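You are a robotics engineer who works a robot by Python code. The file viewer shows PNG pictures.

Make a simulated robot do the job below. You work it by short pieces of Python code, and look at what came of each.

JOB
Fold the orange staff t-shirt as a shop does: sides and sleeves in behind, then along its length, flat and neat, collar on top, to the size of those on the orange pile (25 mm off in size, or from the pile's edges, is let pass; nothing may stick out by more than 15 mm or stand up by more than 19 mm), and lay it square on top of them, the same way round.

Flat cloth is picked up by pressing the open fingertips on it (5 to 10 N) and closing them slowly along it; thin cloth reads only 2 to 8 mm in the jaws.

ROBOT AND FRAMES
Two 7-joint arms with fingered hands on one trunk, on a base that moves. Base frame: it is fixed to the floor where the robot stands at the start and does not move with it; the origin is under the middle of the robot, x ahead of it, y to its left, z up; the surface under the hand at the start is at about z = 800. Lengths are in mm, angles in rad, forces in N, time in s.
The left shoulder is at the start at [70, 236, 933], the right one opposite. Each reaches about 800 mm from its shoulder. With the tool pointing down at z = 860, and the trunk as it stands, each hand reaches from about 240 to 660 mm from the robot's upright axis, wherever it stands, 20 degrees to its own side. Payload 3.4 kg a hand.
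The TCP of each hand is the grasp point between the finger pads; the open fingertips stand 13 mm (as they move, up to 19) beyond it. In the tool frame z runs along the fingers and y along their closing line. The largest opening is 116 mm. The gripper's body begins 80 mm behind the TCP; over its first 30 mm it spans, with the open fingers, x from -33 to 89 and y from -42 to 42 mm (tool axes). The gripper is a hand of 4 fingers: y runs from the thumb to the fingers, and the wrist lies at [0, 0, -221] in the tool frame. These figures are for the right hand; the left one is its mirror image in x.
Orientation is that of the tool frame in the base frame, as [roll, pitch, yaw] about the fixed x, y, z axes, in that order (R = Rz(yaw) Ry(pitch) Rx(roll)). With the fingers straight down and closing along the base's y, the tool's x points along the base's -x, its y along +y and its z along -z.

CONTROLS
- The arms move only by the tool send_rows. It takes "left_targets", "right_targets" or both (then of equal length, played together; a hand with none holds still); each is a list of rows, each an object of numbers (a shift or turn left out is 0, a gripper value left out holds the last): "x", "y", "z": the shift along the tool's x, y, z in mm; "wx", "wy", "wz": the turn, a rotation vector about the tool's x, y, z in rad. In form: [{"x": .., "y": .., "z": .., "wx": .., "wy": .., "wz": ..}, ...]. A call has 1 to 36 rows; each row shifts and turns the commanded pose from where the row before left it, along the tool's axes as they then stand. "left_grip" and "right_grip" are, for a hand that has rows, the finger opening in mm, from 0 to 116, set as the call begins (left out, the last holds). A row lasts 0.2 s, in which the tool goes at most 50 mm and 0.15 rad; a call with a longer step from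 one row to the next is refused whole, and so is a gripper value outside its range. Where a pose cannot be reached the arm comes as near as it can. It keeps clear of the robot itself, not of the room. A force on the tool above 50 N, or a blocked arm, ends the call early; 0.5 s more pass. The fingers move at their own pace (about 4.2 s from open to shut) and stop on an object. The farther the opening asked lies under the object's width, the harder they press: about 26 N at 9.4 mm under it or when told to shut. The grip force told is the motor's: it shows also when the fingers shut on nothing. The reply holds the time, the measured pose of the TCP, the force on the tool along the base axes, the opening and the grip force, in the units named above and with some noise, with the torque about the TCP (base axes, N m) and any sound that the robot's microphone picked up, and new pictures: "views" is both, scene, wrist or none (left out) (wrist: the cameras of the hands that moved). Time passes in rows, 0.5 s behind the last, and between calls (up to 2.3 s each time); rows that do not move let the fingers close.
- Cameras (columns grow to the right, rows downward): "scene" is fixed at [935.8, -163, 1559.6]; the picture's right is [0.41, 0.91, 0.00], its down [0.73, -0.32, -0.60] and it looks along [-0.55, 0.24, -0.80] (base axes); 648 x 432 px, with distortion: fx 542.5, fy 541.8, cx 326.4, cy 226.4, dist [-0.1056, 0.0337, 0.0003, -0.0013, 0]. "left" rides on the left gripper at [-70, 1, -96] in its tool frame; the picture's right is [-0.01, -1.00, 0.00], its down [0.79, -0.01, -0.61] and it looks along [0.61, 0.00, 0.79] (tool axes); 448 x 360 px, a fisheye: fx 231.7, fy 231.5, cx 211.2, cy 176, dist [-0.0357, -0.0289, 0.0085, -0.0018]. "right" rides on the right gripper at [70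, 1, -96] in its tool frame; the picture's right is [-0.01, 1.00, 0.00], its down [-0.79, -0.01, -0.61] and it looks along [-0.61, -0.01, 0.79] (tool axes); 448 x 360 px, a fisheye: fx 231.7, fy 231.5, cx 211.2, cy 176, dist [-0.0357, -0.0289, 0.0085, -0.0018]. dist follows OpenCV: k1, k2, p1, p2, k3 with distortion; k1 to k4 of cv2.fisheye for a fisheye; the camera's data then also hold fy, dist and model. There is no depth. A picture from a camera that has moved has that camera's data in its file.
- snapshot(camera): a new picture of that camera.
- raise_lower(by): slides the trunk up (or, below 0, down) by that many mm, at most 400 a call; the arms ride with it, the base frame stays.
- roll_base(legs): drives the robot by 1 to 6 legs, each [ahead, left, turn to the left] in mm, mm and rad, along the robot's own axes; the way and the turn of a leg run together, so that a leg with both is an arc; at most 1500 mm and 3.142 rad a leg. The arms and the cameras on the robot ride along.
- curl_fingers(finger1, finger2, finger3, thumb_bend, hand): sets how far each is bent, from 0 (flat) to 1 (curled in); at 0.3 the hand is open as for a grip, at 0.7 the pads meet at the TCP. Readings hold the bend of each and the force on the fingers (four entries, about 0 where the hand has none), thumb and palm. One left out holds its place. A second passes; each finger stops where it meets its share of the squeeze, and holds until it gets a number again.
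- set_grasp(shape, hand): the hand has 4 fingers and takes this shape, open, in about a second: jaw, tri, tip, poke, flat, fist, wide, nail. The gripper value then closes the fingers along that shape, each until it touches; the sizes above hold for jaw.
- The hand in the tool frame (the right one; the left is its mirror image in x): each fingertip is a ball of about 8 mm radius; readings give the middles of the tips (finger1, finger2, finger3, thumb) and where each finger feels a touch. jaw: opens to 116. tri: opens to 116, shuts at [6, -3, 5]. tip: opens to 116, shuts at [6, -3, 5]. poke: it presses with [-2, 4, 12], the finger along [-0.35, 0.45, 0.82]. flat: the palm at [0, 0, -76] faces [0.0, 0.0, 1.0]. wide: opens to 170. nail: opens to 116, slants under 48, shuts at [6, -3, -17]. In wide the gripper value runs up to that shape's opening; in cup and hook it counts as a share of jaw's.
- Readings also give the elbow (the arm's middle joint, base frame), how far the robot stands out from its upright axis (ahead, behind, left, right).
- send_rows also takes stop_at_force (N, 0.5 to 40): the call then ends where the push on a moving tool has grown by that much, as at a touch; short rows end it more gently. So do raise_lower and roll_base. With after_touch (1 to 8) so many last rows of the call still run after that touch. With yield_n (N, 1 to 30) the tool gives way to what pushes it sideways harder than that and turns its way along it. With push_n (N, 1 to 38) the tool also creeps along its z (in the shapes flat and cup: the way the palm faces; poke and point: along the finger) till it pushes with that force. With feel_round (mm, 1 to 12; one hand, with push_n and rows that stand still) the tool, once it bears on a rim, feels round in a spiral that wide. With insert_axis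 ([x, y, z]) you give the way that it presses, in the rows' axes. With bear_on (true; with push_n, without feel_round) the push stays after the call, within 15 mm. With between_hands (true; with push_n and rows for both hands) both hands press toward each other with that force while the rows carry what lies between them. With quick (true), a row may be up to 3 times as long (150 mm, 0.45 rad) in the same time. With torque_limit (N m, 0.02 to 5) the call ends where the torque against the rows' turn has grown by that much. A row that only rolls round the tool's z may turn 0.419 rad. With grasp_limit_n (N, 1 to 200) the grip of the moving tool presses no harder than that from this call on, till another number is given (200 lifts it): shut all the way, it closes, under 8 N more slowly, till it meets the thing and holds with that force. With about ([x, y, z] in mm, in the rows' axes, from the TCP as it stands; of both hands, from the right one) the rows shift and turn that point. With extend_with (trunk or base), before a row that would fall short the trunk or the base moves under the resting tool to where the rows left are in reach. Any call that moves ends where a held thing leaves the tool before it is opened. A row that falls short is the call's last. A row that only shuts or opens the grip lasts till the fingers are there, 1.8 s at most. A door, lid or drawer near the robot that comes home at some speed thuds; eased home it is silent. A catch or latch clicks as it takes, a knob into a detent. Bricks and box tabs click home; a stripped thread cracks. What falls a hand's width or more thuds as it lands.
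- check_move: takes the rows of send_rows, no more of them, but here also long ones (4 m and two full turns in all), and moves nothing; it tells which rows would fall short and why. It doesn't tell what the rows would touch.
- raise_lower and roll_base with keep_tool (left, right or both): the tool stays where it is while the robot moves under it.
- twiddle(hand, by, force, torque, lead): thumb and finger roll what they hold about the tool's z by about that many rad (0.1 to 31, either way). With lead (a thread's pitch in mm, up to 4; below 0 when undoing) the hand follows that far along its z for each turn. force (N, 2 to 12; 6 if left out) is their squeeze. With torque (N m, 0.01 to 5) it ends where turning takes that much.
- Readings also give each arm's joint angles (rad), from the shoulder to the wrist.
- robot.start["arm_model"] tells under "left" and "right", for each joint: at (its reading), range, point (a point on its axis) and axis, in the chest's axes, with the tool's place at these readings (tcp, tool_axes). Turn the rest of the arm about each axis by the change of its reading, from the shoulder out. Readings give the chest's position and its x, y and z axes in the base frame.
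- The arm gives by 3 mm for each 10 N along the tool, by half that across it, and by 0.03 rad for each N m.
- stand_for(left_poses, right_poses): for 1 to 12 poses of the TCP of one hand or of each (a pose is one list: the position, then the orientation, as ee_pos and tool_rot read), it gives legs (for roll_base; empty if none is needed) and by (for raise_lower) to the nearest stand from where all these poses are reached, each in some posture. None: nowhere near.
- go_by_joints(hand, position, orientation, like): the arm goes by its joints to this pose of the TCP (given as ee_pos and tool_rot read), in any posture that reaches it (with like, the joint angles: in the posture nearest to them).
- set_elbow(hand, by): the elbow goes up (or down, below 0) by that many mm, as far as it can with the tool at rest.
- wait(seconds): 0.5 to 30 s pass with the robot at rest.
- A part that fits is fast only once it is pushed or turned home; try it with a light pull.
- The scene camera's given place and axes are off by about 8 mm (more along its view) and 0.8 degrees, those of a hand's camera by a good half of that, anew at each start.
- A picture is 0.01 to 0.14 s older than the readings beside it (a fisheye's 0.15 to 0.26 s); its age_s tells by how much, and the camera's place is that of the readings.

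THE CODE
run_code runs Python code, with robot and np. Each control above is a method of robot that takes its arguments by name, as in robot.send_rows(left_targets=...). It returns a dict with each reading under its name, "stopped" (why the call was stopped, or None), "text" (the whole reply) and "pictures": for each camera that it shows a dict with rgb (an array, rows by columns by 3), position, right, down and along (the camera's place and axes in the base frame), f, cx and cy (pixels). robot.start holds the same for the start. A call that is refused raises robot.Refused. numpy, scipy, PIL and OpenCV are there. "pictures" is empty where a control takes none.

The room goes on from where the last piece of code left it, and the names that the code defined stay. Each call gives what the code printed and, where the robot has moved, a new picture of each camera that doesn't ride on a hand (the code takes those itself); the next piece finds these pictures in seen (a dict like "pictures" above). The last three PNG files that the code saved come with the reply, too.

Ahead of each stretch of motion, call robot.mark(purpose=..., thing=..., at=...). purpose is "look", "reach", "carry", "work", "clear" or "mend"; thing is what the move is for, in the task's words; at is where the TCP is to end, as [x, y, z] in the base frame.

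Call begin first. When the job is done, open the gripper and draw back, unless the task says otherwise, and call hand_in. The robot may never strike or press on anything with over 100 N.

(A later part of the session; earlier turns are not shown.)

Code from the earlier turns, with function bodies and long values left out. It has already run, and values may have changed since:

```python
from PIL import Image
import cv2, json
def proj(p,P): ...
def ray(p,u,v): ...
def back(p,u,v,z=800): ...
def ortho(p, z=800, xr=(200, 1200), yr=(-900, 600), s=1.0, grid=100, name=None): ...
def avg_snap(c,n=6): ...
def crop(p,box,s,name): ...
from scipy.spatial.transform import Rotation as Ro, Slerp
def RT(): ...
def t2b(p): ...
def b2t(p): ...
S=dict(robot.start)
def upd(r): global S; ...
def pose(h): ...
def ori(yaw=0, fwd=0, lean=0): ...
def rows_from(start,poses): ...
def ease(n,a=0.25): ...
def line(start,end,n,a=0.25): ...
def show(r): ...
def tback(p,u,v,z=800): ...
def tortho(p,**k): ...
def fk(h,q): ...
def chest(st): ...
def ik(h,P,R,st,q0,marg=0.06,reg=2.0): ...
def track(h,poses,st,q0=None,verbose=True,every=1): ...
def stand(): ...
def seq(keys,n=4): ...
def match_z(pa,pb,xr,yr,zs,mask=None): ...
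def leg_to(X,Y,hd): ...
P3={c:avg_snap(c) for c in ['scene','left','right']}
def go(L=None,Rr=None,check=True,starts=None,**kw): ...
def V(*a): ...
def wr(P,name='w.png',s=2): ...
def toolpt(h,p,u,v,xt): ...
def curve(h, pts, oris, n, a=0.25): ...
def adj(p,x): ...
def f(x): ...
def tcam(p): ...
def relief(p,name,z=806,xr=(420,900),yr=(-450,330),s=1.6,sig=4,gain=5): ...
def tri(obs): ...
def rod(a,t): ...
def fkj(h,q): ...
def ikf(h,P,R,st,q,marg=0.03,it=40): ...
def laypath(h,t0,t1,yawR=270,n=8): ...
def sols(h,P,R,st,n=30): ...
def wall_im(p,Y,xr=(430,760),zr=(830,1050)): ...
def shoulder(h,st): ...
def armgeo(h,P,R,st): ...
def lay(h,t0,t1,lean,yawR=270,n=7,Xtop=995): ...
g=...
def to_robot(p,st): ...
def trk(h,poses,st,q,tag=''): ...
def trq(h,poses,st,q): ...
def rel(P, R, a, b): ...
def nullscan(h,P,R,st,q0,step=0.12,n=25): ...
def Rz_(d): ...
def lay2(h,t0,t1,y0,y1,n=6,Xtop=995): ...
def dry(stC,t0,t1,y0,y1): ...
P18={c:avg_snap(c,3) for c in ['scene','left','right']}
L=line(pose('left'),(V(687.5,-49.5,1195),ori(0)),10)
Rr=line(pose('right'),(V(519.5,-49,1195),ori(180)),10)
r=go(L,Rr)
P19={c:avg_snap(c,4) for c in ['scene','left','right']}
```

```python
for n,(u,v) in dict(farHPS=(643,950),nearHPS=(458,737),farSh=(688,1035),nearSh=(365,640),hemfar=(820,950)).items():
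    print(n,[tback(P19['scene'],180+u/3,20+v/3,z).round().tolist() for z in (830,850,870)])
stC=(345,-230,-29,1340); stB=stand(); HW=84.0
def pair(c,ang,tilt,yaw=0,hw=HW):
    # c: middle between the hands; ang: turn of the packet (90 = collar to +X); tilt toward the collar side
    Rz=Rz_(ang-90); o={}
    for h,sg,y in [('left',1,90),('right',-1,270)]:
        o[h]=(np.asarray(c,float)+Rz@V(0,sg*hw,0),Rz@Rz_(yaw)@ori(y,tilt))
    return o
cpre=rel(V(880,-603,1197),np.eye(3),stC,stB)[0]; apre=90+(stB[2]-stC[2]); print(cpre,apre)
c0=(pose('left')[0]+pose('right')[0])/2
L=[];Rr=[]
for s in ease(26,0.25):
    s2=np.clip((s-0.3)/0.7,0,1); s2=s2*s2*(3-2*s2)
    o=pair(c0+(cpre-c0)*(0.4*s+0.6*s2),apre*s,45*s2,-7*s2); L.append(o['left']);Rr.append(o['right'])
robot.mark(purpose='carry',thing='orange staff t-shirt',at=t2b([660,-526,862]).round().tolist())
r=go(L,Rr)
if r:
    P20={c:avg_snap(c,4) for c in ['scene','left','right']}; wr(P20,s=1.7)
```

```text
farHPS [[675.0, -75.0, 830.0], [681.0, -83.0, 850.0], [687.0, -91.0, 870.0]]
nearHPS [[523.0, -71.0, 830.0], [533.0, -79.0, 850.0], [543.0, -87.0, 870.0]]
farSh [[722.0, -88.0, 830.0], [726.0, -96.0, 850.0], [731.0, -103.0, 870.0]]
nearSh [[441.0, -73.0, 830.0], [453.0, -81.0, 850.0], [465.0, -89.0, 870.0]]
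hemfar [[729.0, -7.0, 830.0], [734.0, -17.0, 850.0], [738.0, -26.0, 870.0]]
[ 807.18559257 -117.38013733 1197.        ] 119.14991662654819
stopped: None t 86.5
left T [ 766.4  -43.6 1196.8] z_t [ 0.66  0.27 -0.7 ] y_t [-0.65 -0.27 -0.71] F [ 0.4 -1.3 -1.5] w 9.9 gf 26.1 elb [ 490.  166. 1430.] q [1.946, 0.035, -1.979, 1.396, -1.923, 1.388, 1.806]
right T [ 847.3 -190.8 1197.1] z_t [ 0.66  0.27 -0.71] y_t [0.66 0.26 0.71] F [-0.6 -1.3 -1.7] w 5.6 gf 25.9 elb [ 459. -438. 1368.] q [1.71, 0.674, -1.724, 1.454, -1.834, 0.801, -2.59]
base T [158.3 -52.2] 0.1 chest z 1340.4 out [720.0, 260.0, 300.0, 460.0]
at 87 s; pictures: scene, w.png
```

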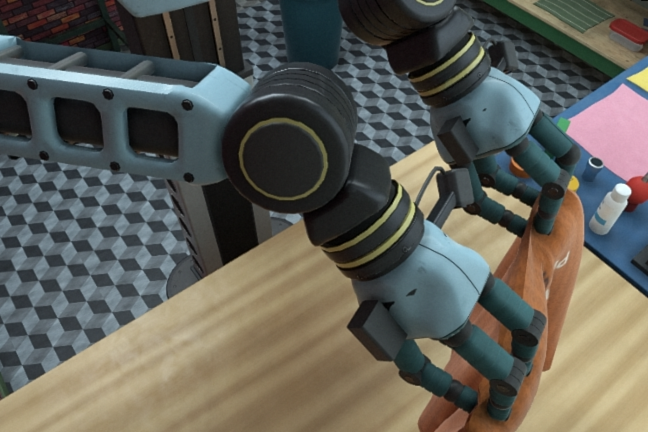

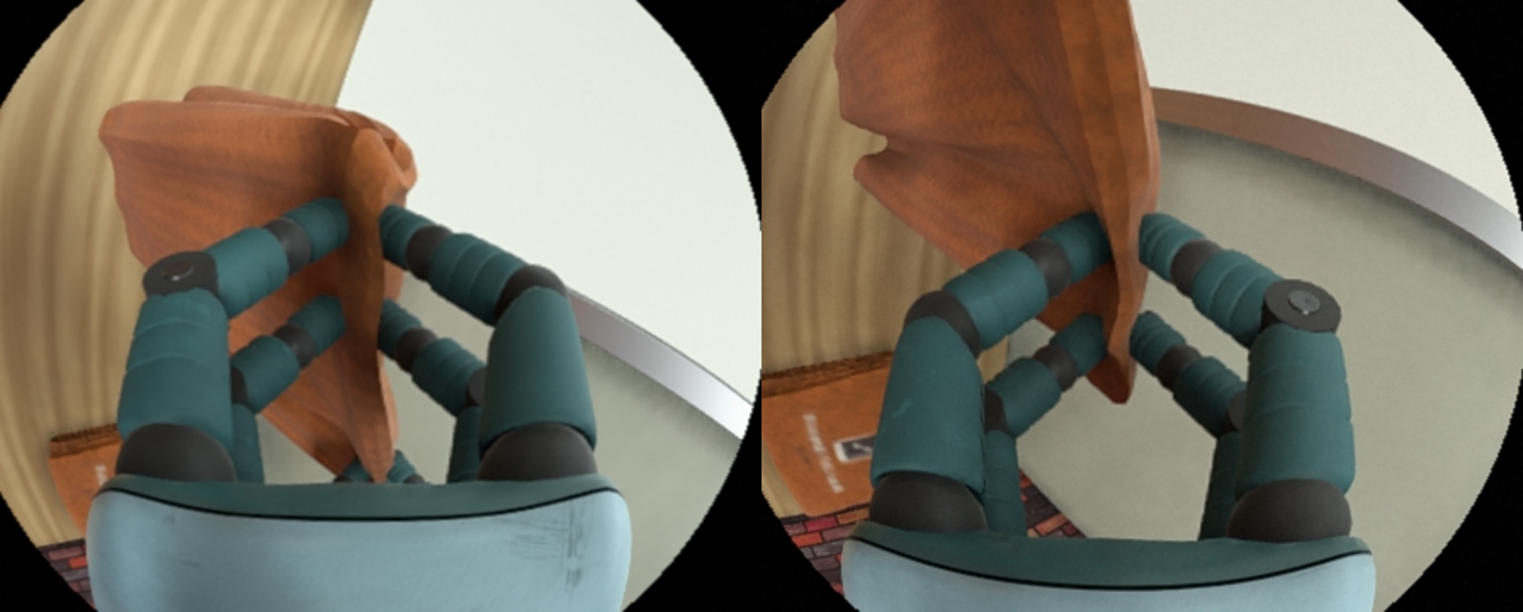

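```python
pl,pr=pose('left')[0],pose('right')[0]; cc_=(pl+pr)/2; ey=(pl-pr); ey[2]=0; ey/=np.linalg.norm(ey); ex=np.array([ey[1],-ey[0],0])
def loc(P): return np.array([(P-cc_)@ex,(P-cc_)@ey,P[2]]).round().tolist()
for n,cam,(u,v) in [('L hem corner',P20['left'],(103,125)),('L collar corner',P20['left'],(188,92)),('L hem low',P20['left'],(135,255)),('R lobe1',P20['right'],(843-762,115)),('R notch',P20['right'],(885-762,140)),('R lobe2',P20['right'],(856-762,175)),('R top',P20['right'],(836-762,20))]:
    print(n,[loc(tback(cam,u/1.7,v/1.7,z)) for z in (855,870,900)])
for c in ['left','right']:
    p=avg_snap(c,8); im=np.clip(255*(p['rgb'][0:300,0:280]/255.)**0.8,0,255).astype(np.uint8)
    Image.fromarray(im).resize((980,1050),Image.BICUBIC).save(c+'.png')
```

```text
L hem corner [[-6.0, 114.0, 855.0], [-8.0, 115.0, 870.0], [-12.0, 119.0, 900.0]]
L collar corner [[93.0, 110.0, 855.0], [87.0, 112.0, 870.0], [76.0, 116.0, 900.0]]
L hem low [[-21.0, -39.0, 855.0], [-23.0, -32.0, 870.0], [-25.0, -17.0, 900.0]]
R lobe1 [[-26.0, -26.0, 855.0], [-27.0, -25.0, 870.0], [-29.0, -24.0, 900.0]]
R notch [[10.0, -74.0, 855.0], [7.0, -71.0, 870.0], [2.0, -66.0, 900.0]]
R lobe2 [[-32.0, -92.0, 855.0], [-33.0, -89.0, 870.0], [-35.0, -83.0, 900.0]]
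R top [[-14.0, 83.0, 855.0], [-15.0, 80.0, 870.0], [-19.0, 73.0, 900.0]]
at 90 s; pictures: left.png, right.png
```

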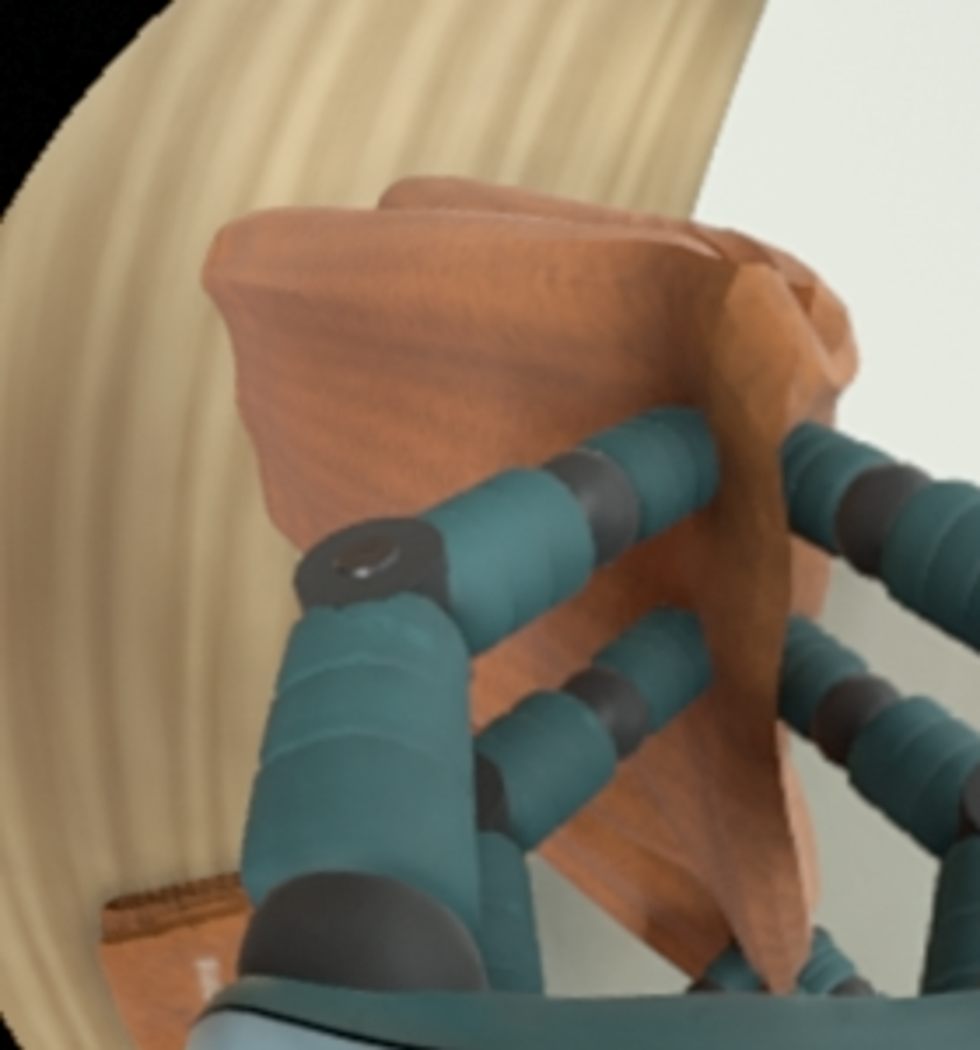

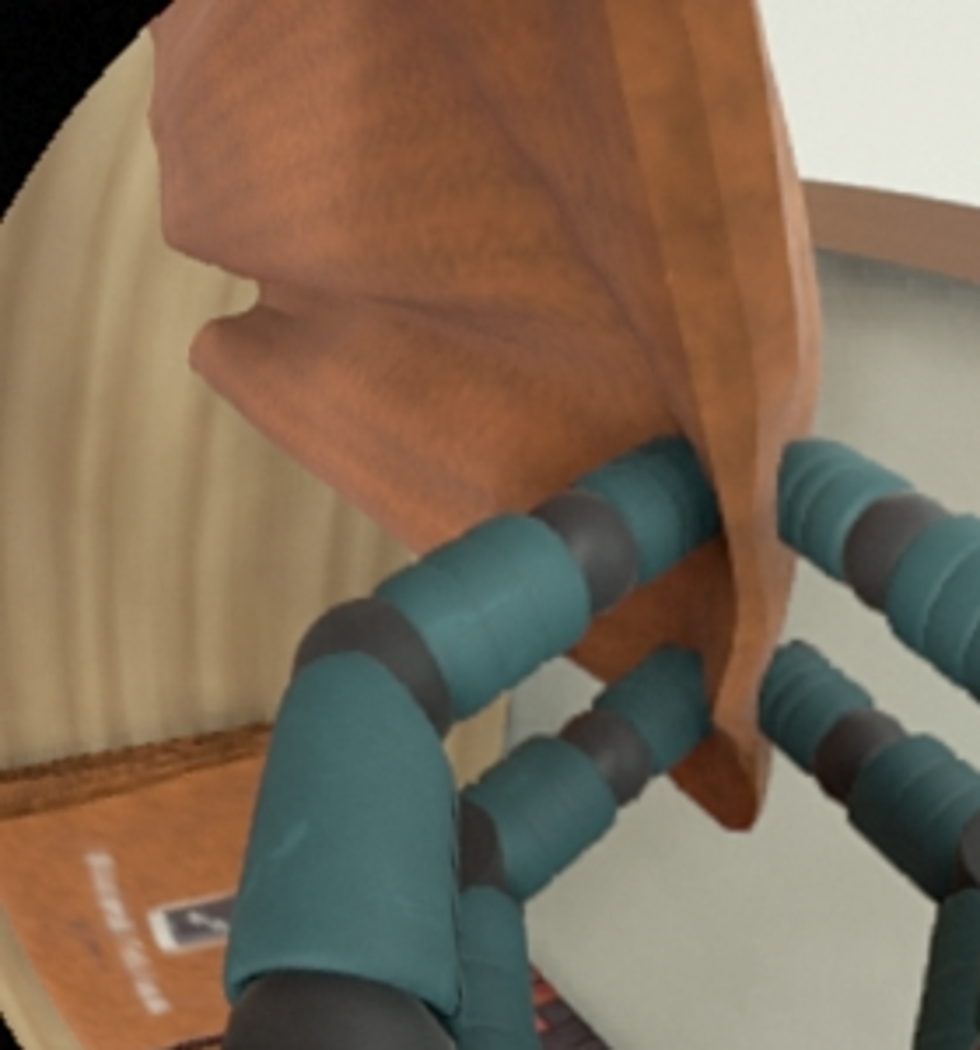

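```python
lg=leg_to(345,-230,-29); print(lg)
robot.mark(purpose='carry',thing='orange staff t-shirt',at=t2b([880,-519,1197]).round().tolist())
r=upd(robot.roll_base(legs=[lg])); show(r)
P21={c:avg_snap(c,4) for c in ['scene','left','right']}; wr(P21,s=1.7)
A=tortho(P21['left'],z=830,xr=(550,1120),yr=(-850,-380),s=1.4,grid=50);B=tortho(P21['right'],z=830,xr=(550,1120),yr=(-850,-380),s=1.4,grid=50)
Image.fromarray(np.hstack([A,B])).save('a.png')
```

```text
[227.58997595428878, -127.02290255824553, -0.5087620218151041]
stopped: None t 92.8
left T [ 877.4 -519.9 1197.5] z_t [ 0.7  -0.09 -0.71] y_t [-0.7   0.09 -0.71] F [-0.4 -1.3 -1.1] w 9.9 gf 26.1 elb [ 739. -203. 1430.] q [1.944, 0.031, -1.977, 1.391, -1.92, 1.391, 1.805]
right T [ 875.3 -688.  1197.7] z_t [ 0.7  -0.09 -0.71] y_t [ 0.7  -0.09  0.71] F [-0.6 -0.6 -1.9] w 5.6 gf 26.5 elb [ 416. -714. 1369.] q [1.712, 0.674, -1.726, 1.456, -1.836, 0.803, -2.592]
base T [ 343.6 -231.4] -29.6 chest z 1340.4 out [710.0, 260.0, 300.0, 450.0]
at 93 s; pictures: scene, w.png, a.png
```

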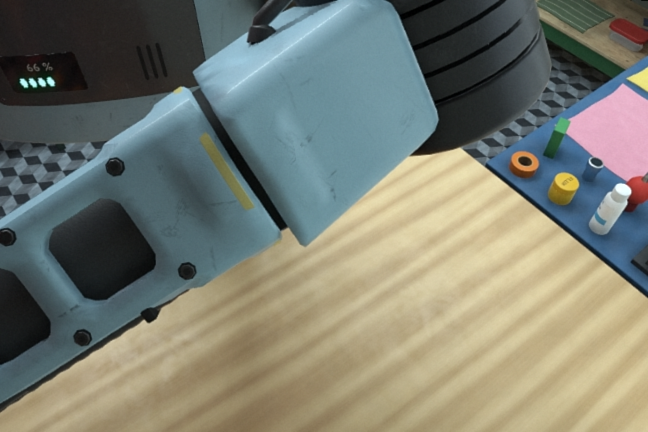

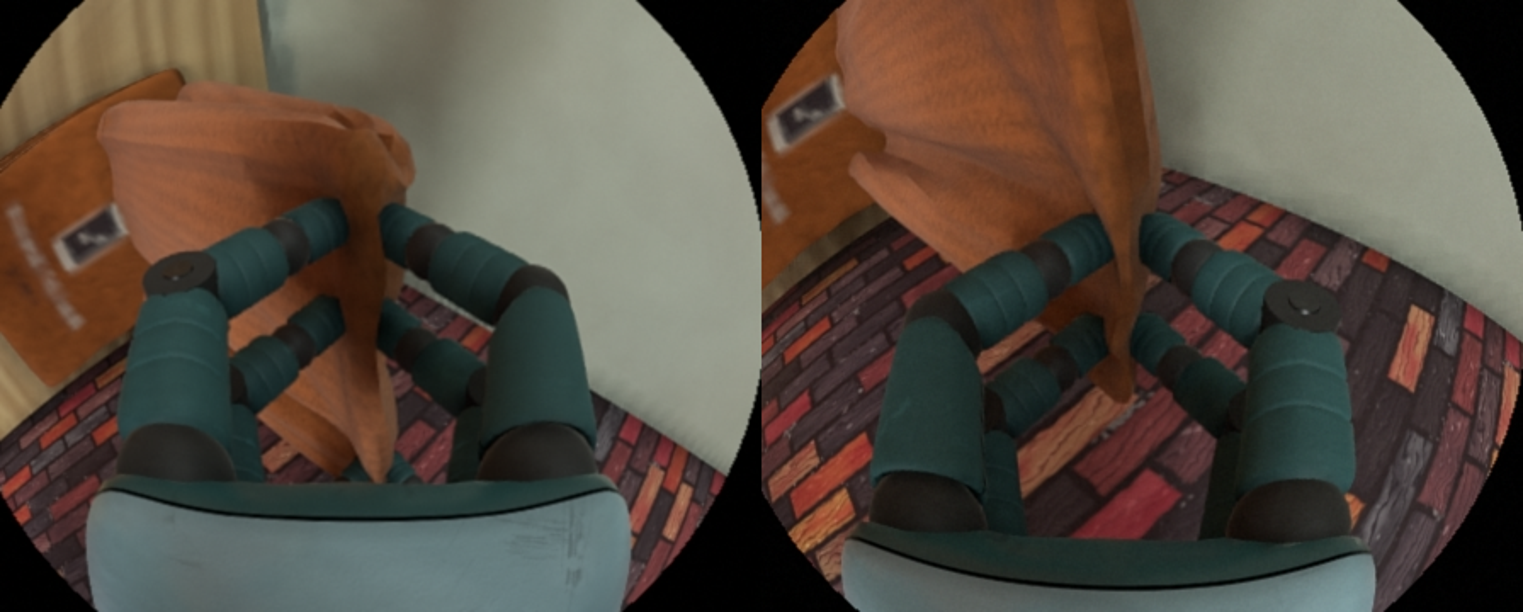

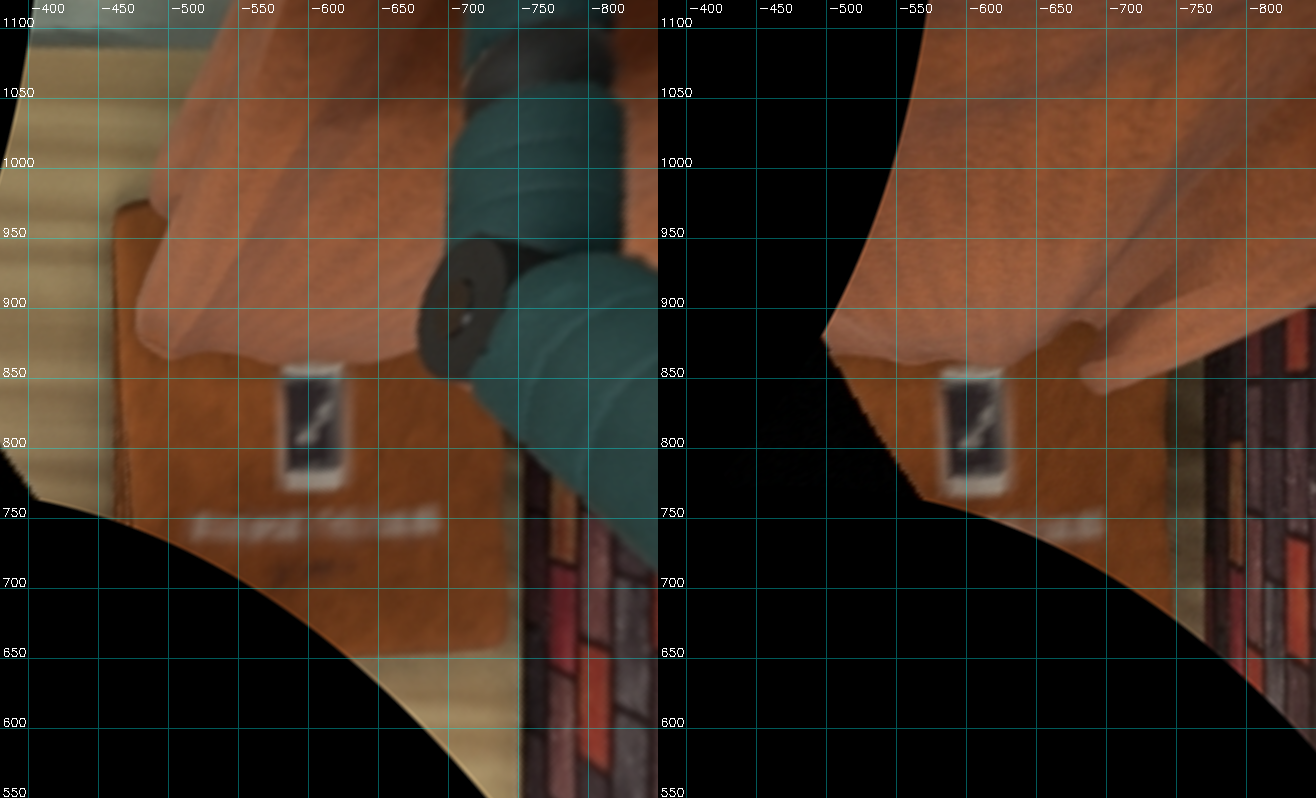

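```python
def Rx_(d): return Ro.from_euler('x',np.radians(d)).as_matrix()
def hp(h,X,Yc,z,tilt,yaw,lean,hw=85.0,rot=0):
    sg,y=(1,90) if h=='left' else (-1,270)
    return (V(X,Yc,z)+Rz_(rot)@V(0,sg*hw,0),Rz_(rot)@Rx_(lean)@Rz_(yaw)@ori(y,tilt))
for leanL,leanR,tilt,yaw in [(3,-12,56,-7),(0,-12,56,-7),(0,-10,58,-8),(0,-7,58,-8)]:
    L=line(pose('left'),hp('left',1000,-603,1192,tilt,yaw,leanL),10); Rr=line(pose('right'),hp('right',1000,-603,1192,tilt,yaw,leanR),10)
    c=robot.check_move(left_targets=rows_from(pose('left'),L),right_targets=rows_from(pose('right'),Rr))['text']
    print(leanL,leanR,tilt,yaw,c.split('fingertips')[0])
    if 'every row is in reach' in c:
        trq('right',Rr,stand(),np.array(S['right_joint angles'])); break
else: L=None
if L is not None:
    robot.mark(purpose='carry',thing='orange staff t-shirt',at=t2b([1000,-518,1192]).round().tolist())
    r=go(L,Rr)
    robot.wait(seconds=0.5) if False else None
    P22={c:avg_snap(c,2) for c in ['left','right']}; wr(P22,s=1.7)
    A=tortho(P22['left'],z=830,xr=(700,1150),yr=(-850,-380),s=1.4,grid=50);B=tortho(P22['right'],z=830,xr=(700,1150),yr=(-850,-380),s=1.4,grid=50)
    Image.fromarray(np.hstack([A,B])).save('a.png')
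```

```text
3 -12 56 -7 every row is in reach
left 
   right [1000. -688. 1192.] worst 0.2 [ 1.59  0.21 -1.76  0.8  -2.    0.53 -2.71] elb [ 515. -633. 1340.]
stopped: None t 97.6
left T [1000.9 -518.7 1191.4] z_t [ 0.82 -0.07 -0.57] y_t [-0.56  0.11 -0.82] F [-0.5 -1.9 -1.4] w 9.9 gf 25.7 elb [ 744. -214. 1397.] q [1.831, 0.002, -2.107, 1.052, -2.093, 1.201, 1.637]
right T [1000.2 -688.7 1191.1] z_t [ 0.82 -0.22 -0.53] y_t [0.56 0.11 0.83] F [-1.3  0.2 -2.1] w 5.9 gf 25.8 elb [ 510. -635. 1342.] q [1.595, 0.225, -1.756, 0.836, -2.026, 0.539, -2.679]
base T [ 343.6 -231.4] -29.6 chest z 1340.4 out [820.0, 260.0, 300.0, 340.0]
at 98 s; pictures: scene, w.png, a.png
```

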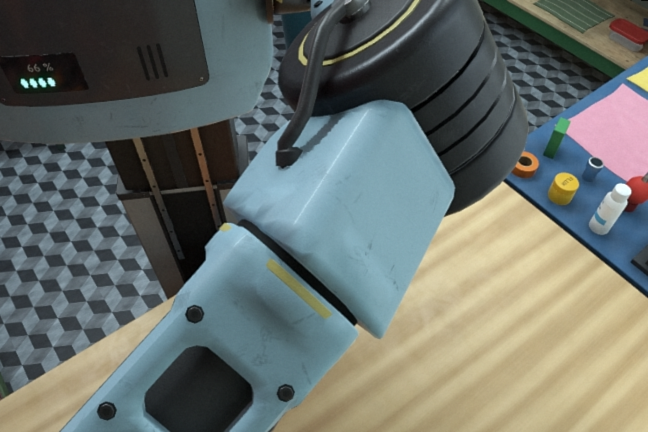

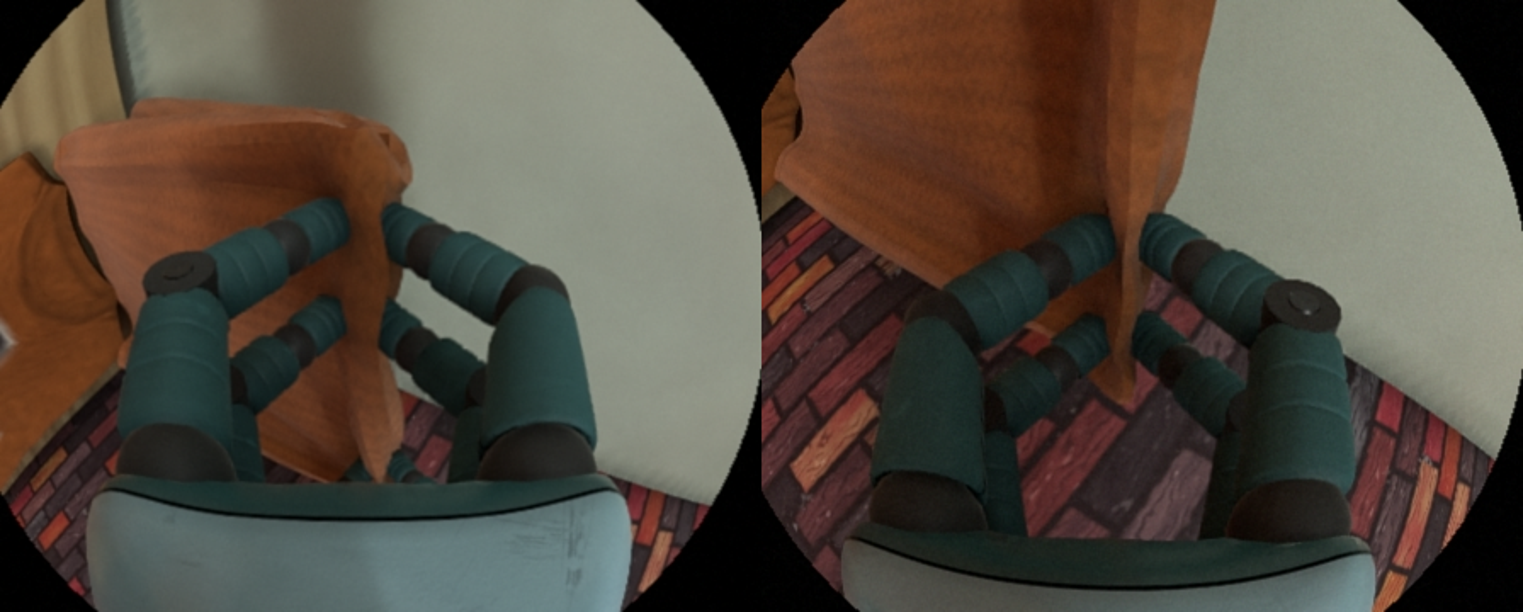

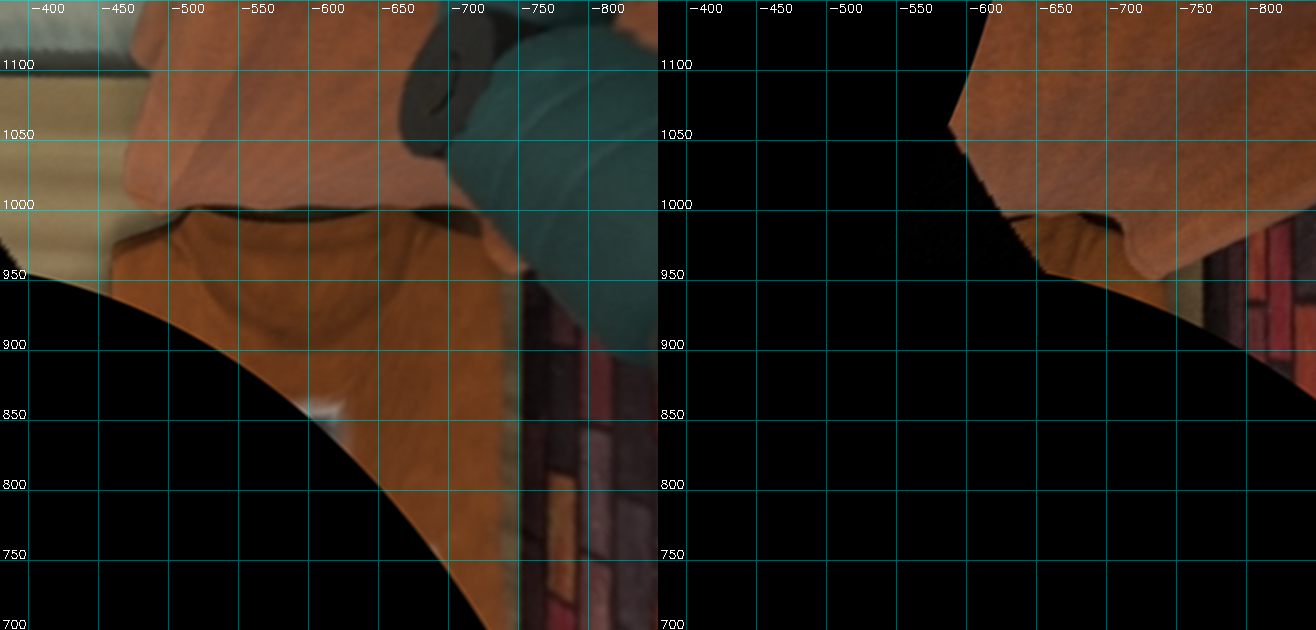

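```python
P22b={c:avg_snap(c,4) for c in ['left','right']}; wr(P22b,s=1.7)
for Y in range(-815,-774,5):
    xr,zr=(770,900),(900,1000)
    a=wall_im(P21['right'],Y,xr,zr).astype(np.float32)[...,0]; b=wall_im(P22b['left'],Y,xr,zr).astype(np.float32)[...,0]; c_=wall_im(P21['left'],Y,xr,zr).astype(np.float32)[...,0]; d=wall_im(P3['right'],Y,xr,zr).astype(np.float32)[...,0]
    row=[Y]
    for u,w in [(a,b),(a,c_),(a,d)]:
        u=cv2.GaussianBlur(u,(0,0),2);w=cv2.GaussianBlur(w,(0,0),2);m=18
        _,mx,_,lc=cv2.minMaxLoc(cv2.matchTemplate(w,u[m:-m,m:-m],cv2.TM_CCOEFF_NORMED)); row+=[(round(mx,2),lc[0]-m,lc[1]-m)]
    print(row)
Image.fromarray(np.vstack([np.hstack([wall_im(p,-795,(620,1100),(800,1250)) for p in ps]) for ps in [(P21['right'],P22b['right']),(P21['left'],P3['right'])]])).save('a.png')
def laydown(h,n=30):
    ln=3 if h=='left' else -12
    keys=[pose(h),hp(h,992,-603,1160,54,-7,ln),hp(h,850,-605,1012,40,-6,ln*0.9,rot=0.5),hp(h,722,-608,888,26,-4,ln*0.5,rot=1),hp(h,668,-609,858,20,-2,ln*0.2,rot=1.2)]
    return curve(h,[k[0] for k in keys],[k[1] for k in keys],n,a=0.15)
L,Rr=laydown('left'),laydown('right')
print(robot.check_move(left_targets=rows_from(pose('left'),L),right_targets=rows_from(pose('right'),Rr))['text'])
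trk('right',Rr[::4]+[Rr[-1]],stand(),np.array(S['right_joint angles']))
print([round(armgeo('right',P,R,stand())[1]) for P,R in Rr[::3]])
```

```text
[-815, (-0.17, 18, 18), (0.48, -18, -12), (0.52, 18, -18)]
[-810, (0.03, -18, -18), (0.28, -18, -10), (0.58, 10, -15)]
[-805, (0.17, -18, -18), (0.12, -9, -3), (0.66, 6, -9)]
[-800, (0.25, -17, -18), (-0.03, -18, 18), (0.8, 2, -3)]
[-795, (0.13, -12, -15), (-0.23, -18, 18), (0.93, -1, 2)]
[-790, (0.07, -18, 18), (-0.07, 18, 0), (0.98, -4, 8)]
[-785, (-0.02, 3, 18), (0.12, 18, 1), (0.97, -6, 14)]
[-780, (-0.16, -13, 18), (0.21, 18, 3), (0.89, -8, 18)]
[-775, (-0.16, -14, 18), (0.19, 18, 6), (0.58, -10, 18)]
every row is in reach
left fingertips at the last pose, as now bent (base frame): [[758.0, -341.0, 852.0], [766.0, -379.0, 851.0], [781.0, -375.0, 857.0], [774.0, -339.0, 859.0]]
right fingertips at the last pose, as now bent (base frame): [[820.0, -502.0, 857.0], [826.0, -539.0, 859.0], [810.0, -543.0, 854.0], [802.0, -505.0, 853.0]]
 right [1000. -689. 1189.] 0.2 [ 1.58  0.21 -1.75  0.8  -2.01  0.53 -2.71] elb [ 515. -633. 1339.]
 right [ 984. -688. 1144.] 0.1 [ 1.53  0.24 -1.79  0.85 -2.06  0.53 -2.64] elb [ 509. -640. 1325.]
 right [ 937. -689. 1088.] 0.0 [ 1.51  0.37 -1.85  1.09 -2.17  0.57 -2.48] elb [ 483. -668. 1317.]
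 right [ 878. -690. 1037.] 0.0 [ 1.48  0.52 -1.91  1.31 -2.28  0.62 -2.35] elb [ 451. -695. 1308.]
 right [ 824. -691.  984.] 0.1 [ 1.42  0.62 -1.95  1.43 -2.3   0.63 -2.33] elb [ 427. -708. 1296.]
 right [ 772. -692.  929.] 0.1 [ 1.37  0.68 -2.01  1.46 -2.27  0.6  -2.36] elb [ 409. -715. 1283.]
 right [ 716. -693.  883.] 0.1 [ 1.32  0.74 -2.07  1.49 -2.2   0.56 -2.43] elb [ 390. -721. 1274.]
 right [ 672. -694.  859.] 0.1 [ 1.32  0.79 -2.13  1.51 -2.06  0.53 -2.57] elb [ 376. -726. 1274.]
 right [ 670. -694.  858.] 0.0 [ 1.32  0.8  -2.13  1.51 -2.05  0.53 -2.58] elb [ 375. -726. 1274.]
[-634, -637, -654, -677, -696, -707, -713, -717, -721, -726]
at 98 s; pictures: scene, w.png, a.png
```

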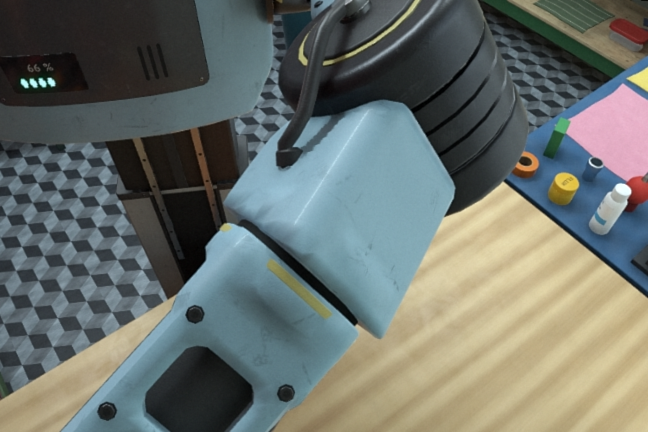

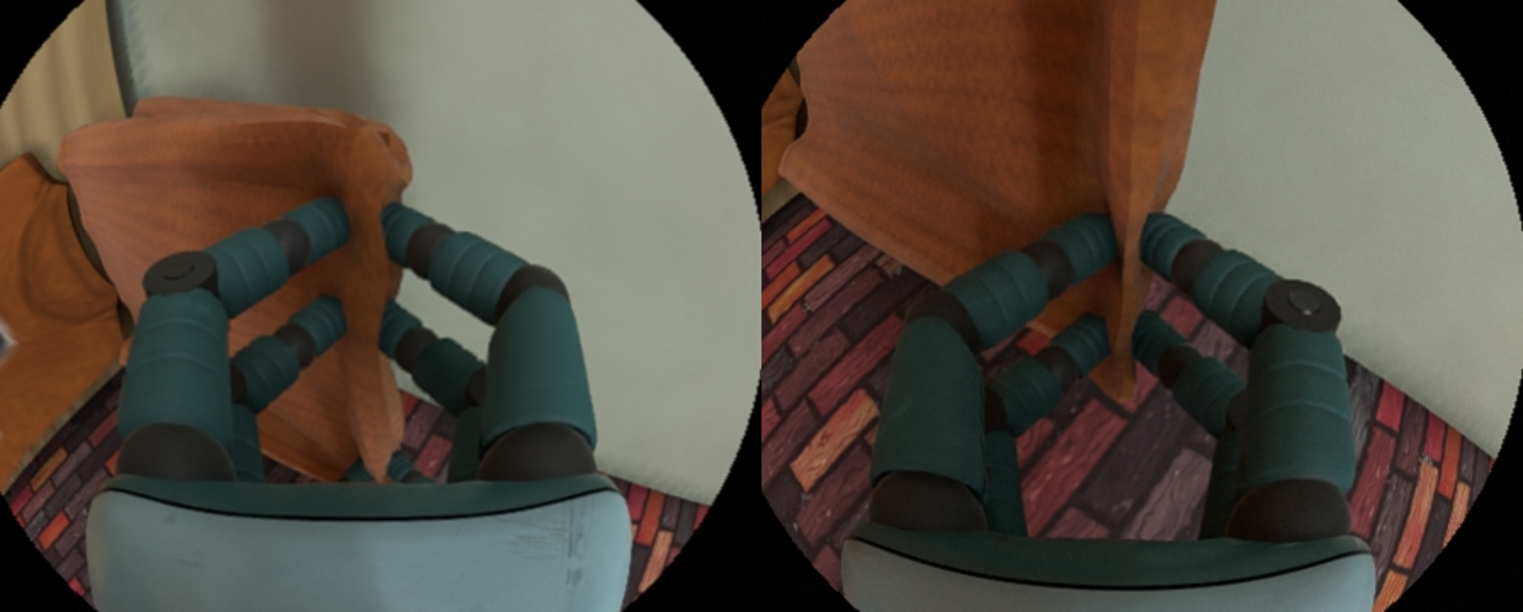

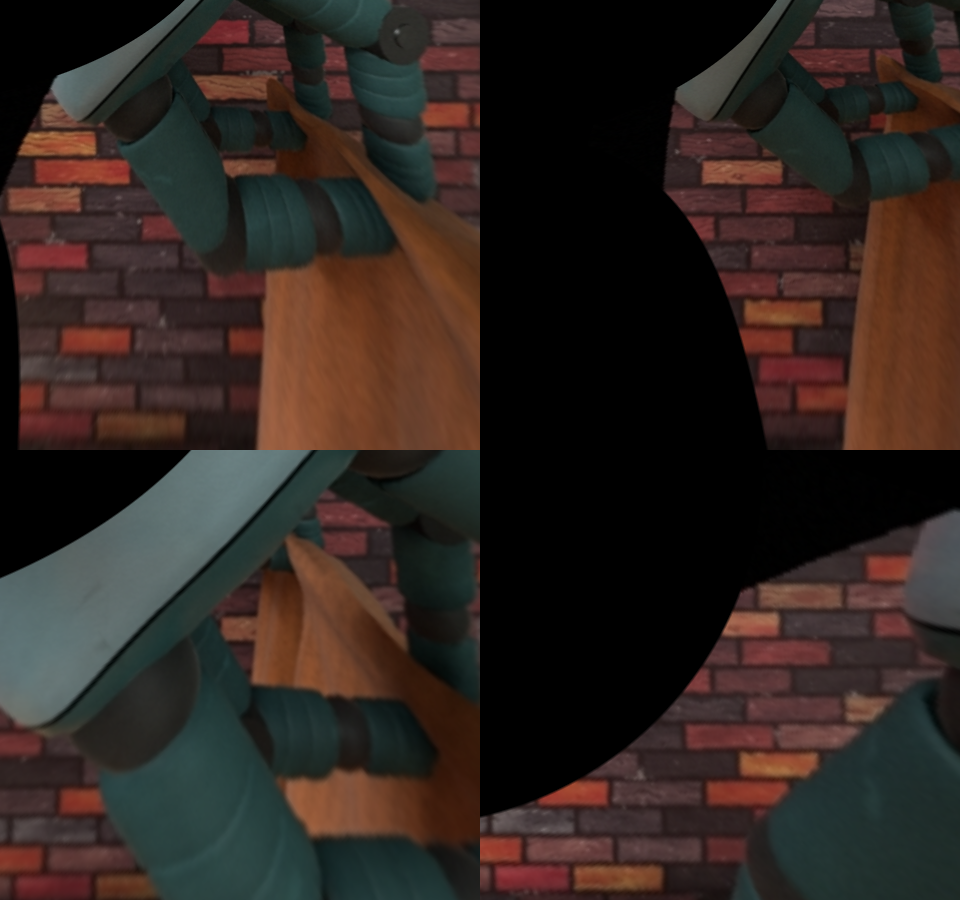

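```python
def laydown(h,n=30,te=20,le=(0.6,-2.4),ye=-2,Xe=668):
    ln=3 if h=='left' else -12; l1=le[0] if h=='left' else le[1]
    keys=[pose(h),hp(h,992,-603,1160,54,-7,ln),hp(h,850,-605,1012,te+20,-7,0.75*ln+0.25*l1,rot=0.5),hp(h,722,-608,888,te+5,(ye-7)/2,0.3*ln+0.7*l1,rot=1),hp(h,Xe,-609,858,te,ye,l1,rot=1.2)]
    return curve(h,[k[0] for k in keys],[k[1] for k in keys],n,a=0.15)
st=stand()
for dz,te,le,ye in [(0,12,(-2,-6),-3),(30,15,(-3,-6),-3),(40,12,(-4,-7),-3),(50,15,(-5,-7),-3),(60,15,(-6,-8),-3)]:
    st2=(st[0],st[1],st[2],st[3]+dz); a={}
    for h in ['left','right']:
        ps=laydown(h,16,te,le,ye); l1=le[0] if h=='left' else le[1]
        ps.append(hp(h,640,-609,864,te-6,ye,l1,rot=1.2))
        if h=='right': g=[round(armgeo('right',P,R,st2)[1]) for P,R in ps[::4]+[ps[-2]]]
        else: gl=round(max(armgeo('left',P,R,st2)[0] for P,R in ps))
        a[h+'_targets']=rows_from(pose(h),[(P-V(0,0,dz),R) for P,R in ps])
    print(dz,te,le,ye,g,gl,robot.check_move(**a)['text'].split('fingertips')[0][:260])
```

```text
0 12 (-2, -6) -3 [-634, -665, -698, -710, -723, -718] 534 every row is in reach
left 
30 15 (-3, -6) -3 [-630, -661, -695, -704, -717, -711] 546 every row is in reach
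left 
40 12 (-4, -7) -3 [-628, -656, -687, -695, -710, -704] 549 every row is in reach
left 
50 15 (-5, -7) -3 [-625, -655, -688, -695, -710, -703] 551 every row is in reach
left 
60 15 (-6, -8) -3 [-622, -652, -685, -691, -705, -698] 554 every row is in reach
left
at 98 s; pictures: scene
```

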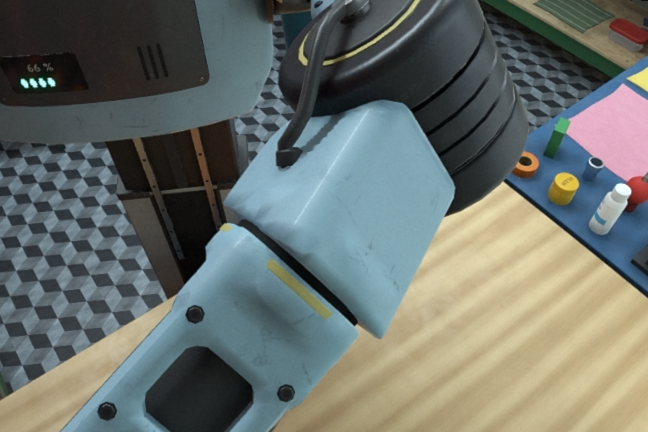

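```python
robot.mark(purpose='carry',thing='orange staff t-shirt',at=t2b([668,-524,858]).round().tolist())
r=upd(robot.raise_lower(by=40,keep_tool='both')); show(r)
def lay_a(h):
    ln=3 if h=='left' else -12
    keys=[pose(h),hp(h,992,-603,1160,54,-7,ln),hp(h,930,-604,1096,46,-7,ln),hp(h,850,-605,1012,36,-7,1 if h=='left' else -11,rot=0.5)]
    return curve(h,[k[0] for k in keys],[k[1] for k in keys],16,a=0.2)
r=go(lay_a('left'),lay_a('right'))
if r:
    P23={c:avg_snap(c,4) for c in ['left','right']}; wr(P23,s=1.7)
    A=tortho(P23['left'],z=830,xr=(600,1120),yr=(-850,-380),s=1.4,grid=50);B=tortho(P23['right'],z=830,xr=(600,1120),yr=(-850,-380),s=1.4,grid=50)
    Image.fromarray(np.hstack([A,B])).save('a.png')
```

```text
stopped: None t 99.6
left T [1001.2 -518.8 1191.2] z_t [ 0.82 -0.07 -0.57] y_t [-0.56  0.11 -0.82] F [-0.7 -2.4 -1.1] w 9.9 gf 26.0 elb [ 742. -220. 1417.] q [1.765, -0.024, -2.157, 1.021, -2.128, 1.161, 1.7]
right T [1000.9 -688.6 1191.2] z_t [ 0.82 -0.22 -0.53] y_t [0.56 0.11 0.83] F [-1.2 -0.1 -1.9] w 5.9 gf 25.7 elb [ 514. -629. 1362.] q [1.525, 0.199, -1.777, 0.787, -2.087, 0.475, -2.632]
base T [ 343.6 -231.4] -29.6 chest z 1379.9 out [820.0, 260.0, 300.0, 330.0]
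stopped: None t 104.0
left T [ 849.2 -520.1 1012.3] z_t [ 0.59 -0.05 -0.81] y_t [-0.8   0.1  -0.59] F [-0.  -2.3 -0.6] w 9.9 gf 25.7 elb [ 728. -239. 1341.] q [1.484, -0.112, -2.129, 1.117, -2.091, 1.185, 1.918]
right T [ 850.3 -691.2 1012.4] z_t [ 0.58 -0.22 -0.78] y_t [0.8  0.02 0.59] F [-0.9  1.1 -1.1] w 5.6 gf 26.1 elb [ 449. -688. 1323.] q [1.382, 0.51, -1.911, 1.271, -2.276, 0.648, -2.365]
base T [ 343.6 -231.4] -29.6 chest z 1379.6 out [690.0, 260.0, 290.0, 420.0]
at 104 s; pictures: scene, w.png, a.png
```

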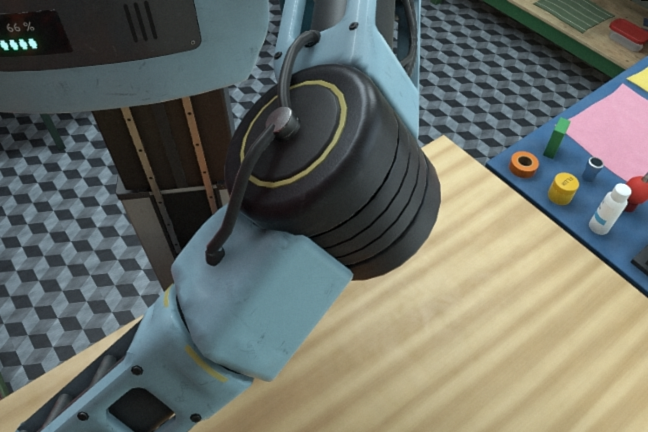

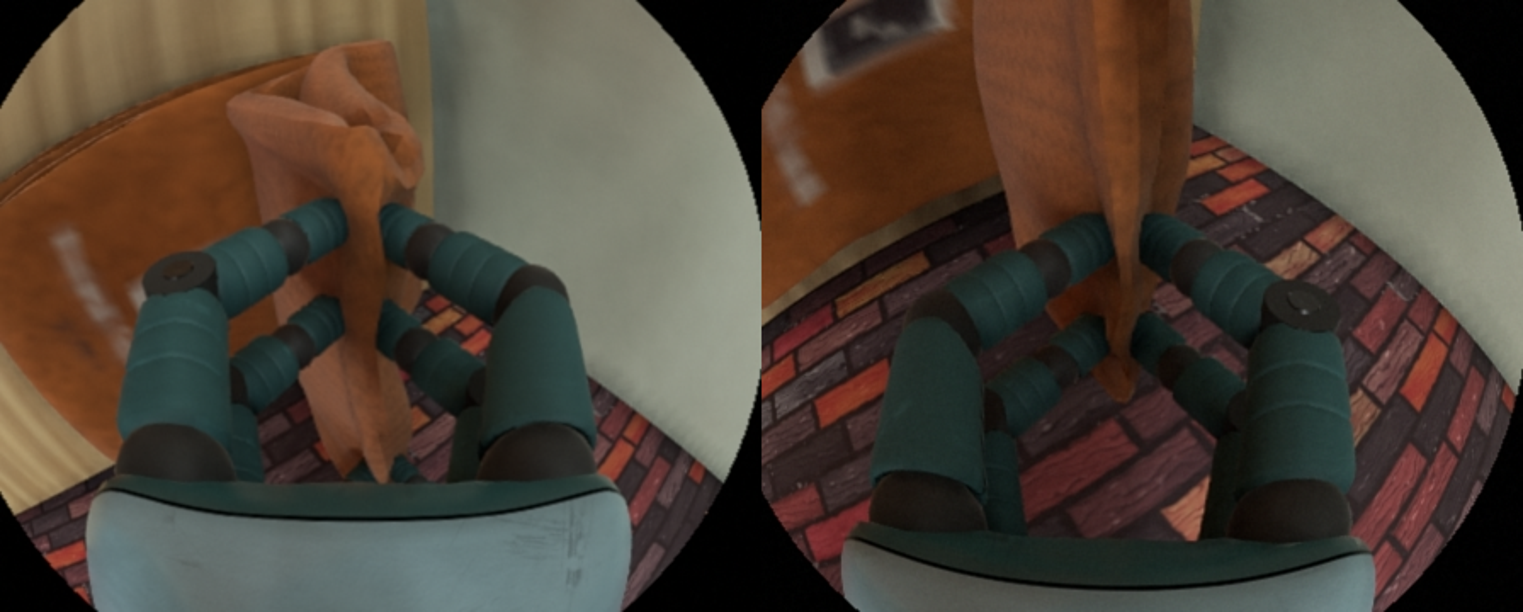

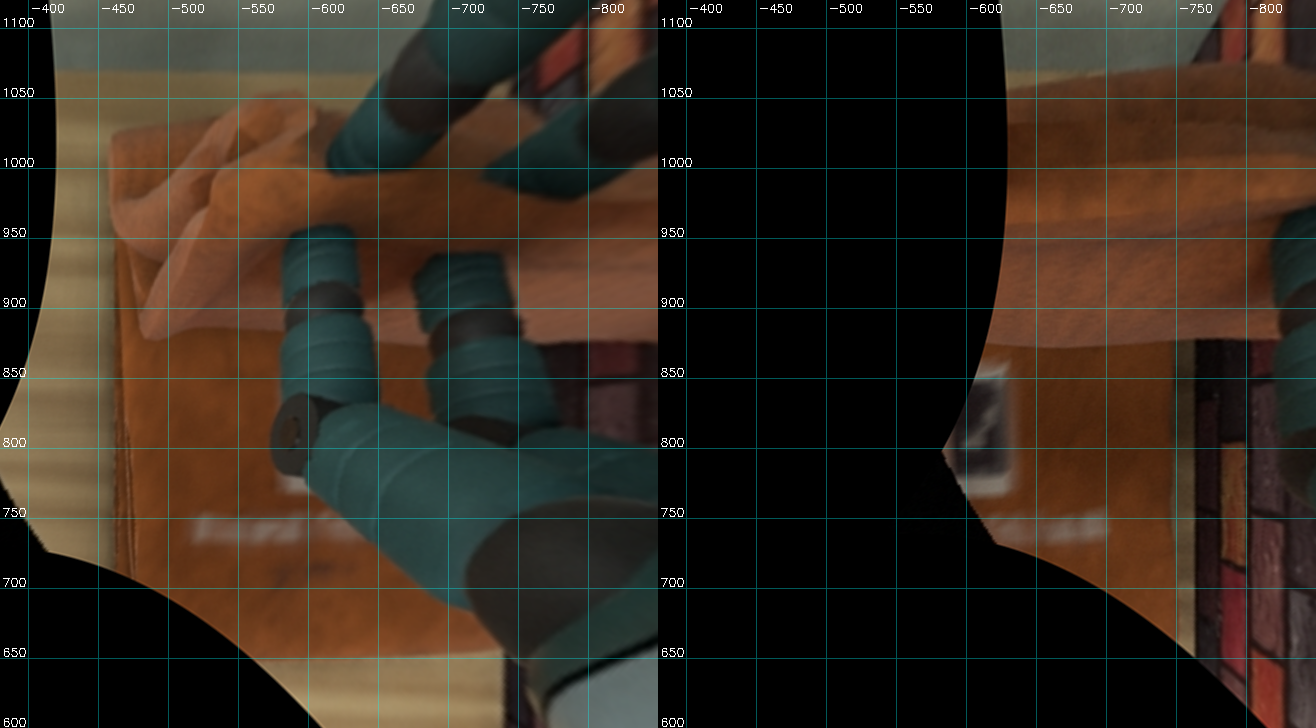

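```python
def lay_b(h):
    l1=-4 if h=='left' else -7
    keys=[pose(h),hp(h,780,-607,943,28,-6,-1 if h=='left' else -10,rot=0.8),hp(h,720,-608,886,20,-4,-3 if h=='left' else -8,rot=1),hp(h,669,-609,860,15,-3,l1,rot=1.2)]
    return curve(h,[k[0] for k in keys],[k[1] for k in keys],18,a=0.2)
robot.mark(purpose='carry',thing='orange staff t-shirt',at=t2b([668,-524,860]).round().tolist())
r=go(lay_b('left'),lay_b('right'))
if r:
    P24={c:avg_snap(c,4) for c in ['left','right']}; wr(P24,s=1.7)
    A=tortho(P24['left'],z=845,xr=(560,1080),yr=(-850,-380),s=1.4,grid=50);B=tortho(P24['right'],z=845,xr=(560,1080),yr=(-850,-380),s=1.4,grid=50)
    Image.fromarray(np.hstack([A,B])).save('a.png')
```

```text
stopped: None t 108.2
left T [ 667.9 -524.3  863.4] z_t [ 0.27 -0.08 -0.96] y_t [-0.96  0.01 -0.27] F [ 5.7 -0.9  9.5] w 10.2 gf 26.0 elb [ 658. -252. 1238.] q [1.03, -0.279, -2.032, 0.887, -2.155, 1.065, 2.018]
right T [ 672.7 -692.6  861.7] z_t [ 0.27 -0.12 -0.95] y_t [ 0.96 -0.    0.27] F [ 3.3 -0.1  6.4] w 5.3 gf 26.4 elb [ 396. -707. 1286.] q [1.204, 0.681, -2.066, 1.367, -2.129, 0.621, -2.52]
base T [ 343.7 -231.4] -29.6 chest z 1381.0 out [560.0, 260.0, 300.0, 460.0]
at 108 s; pictures: scene, w.png, a.png
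```

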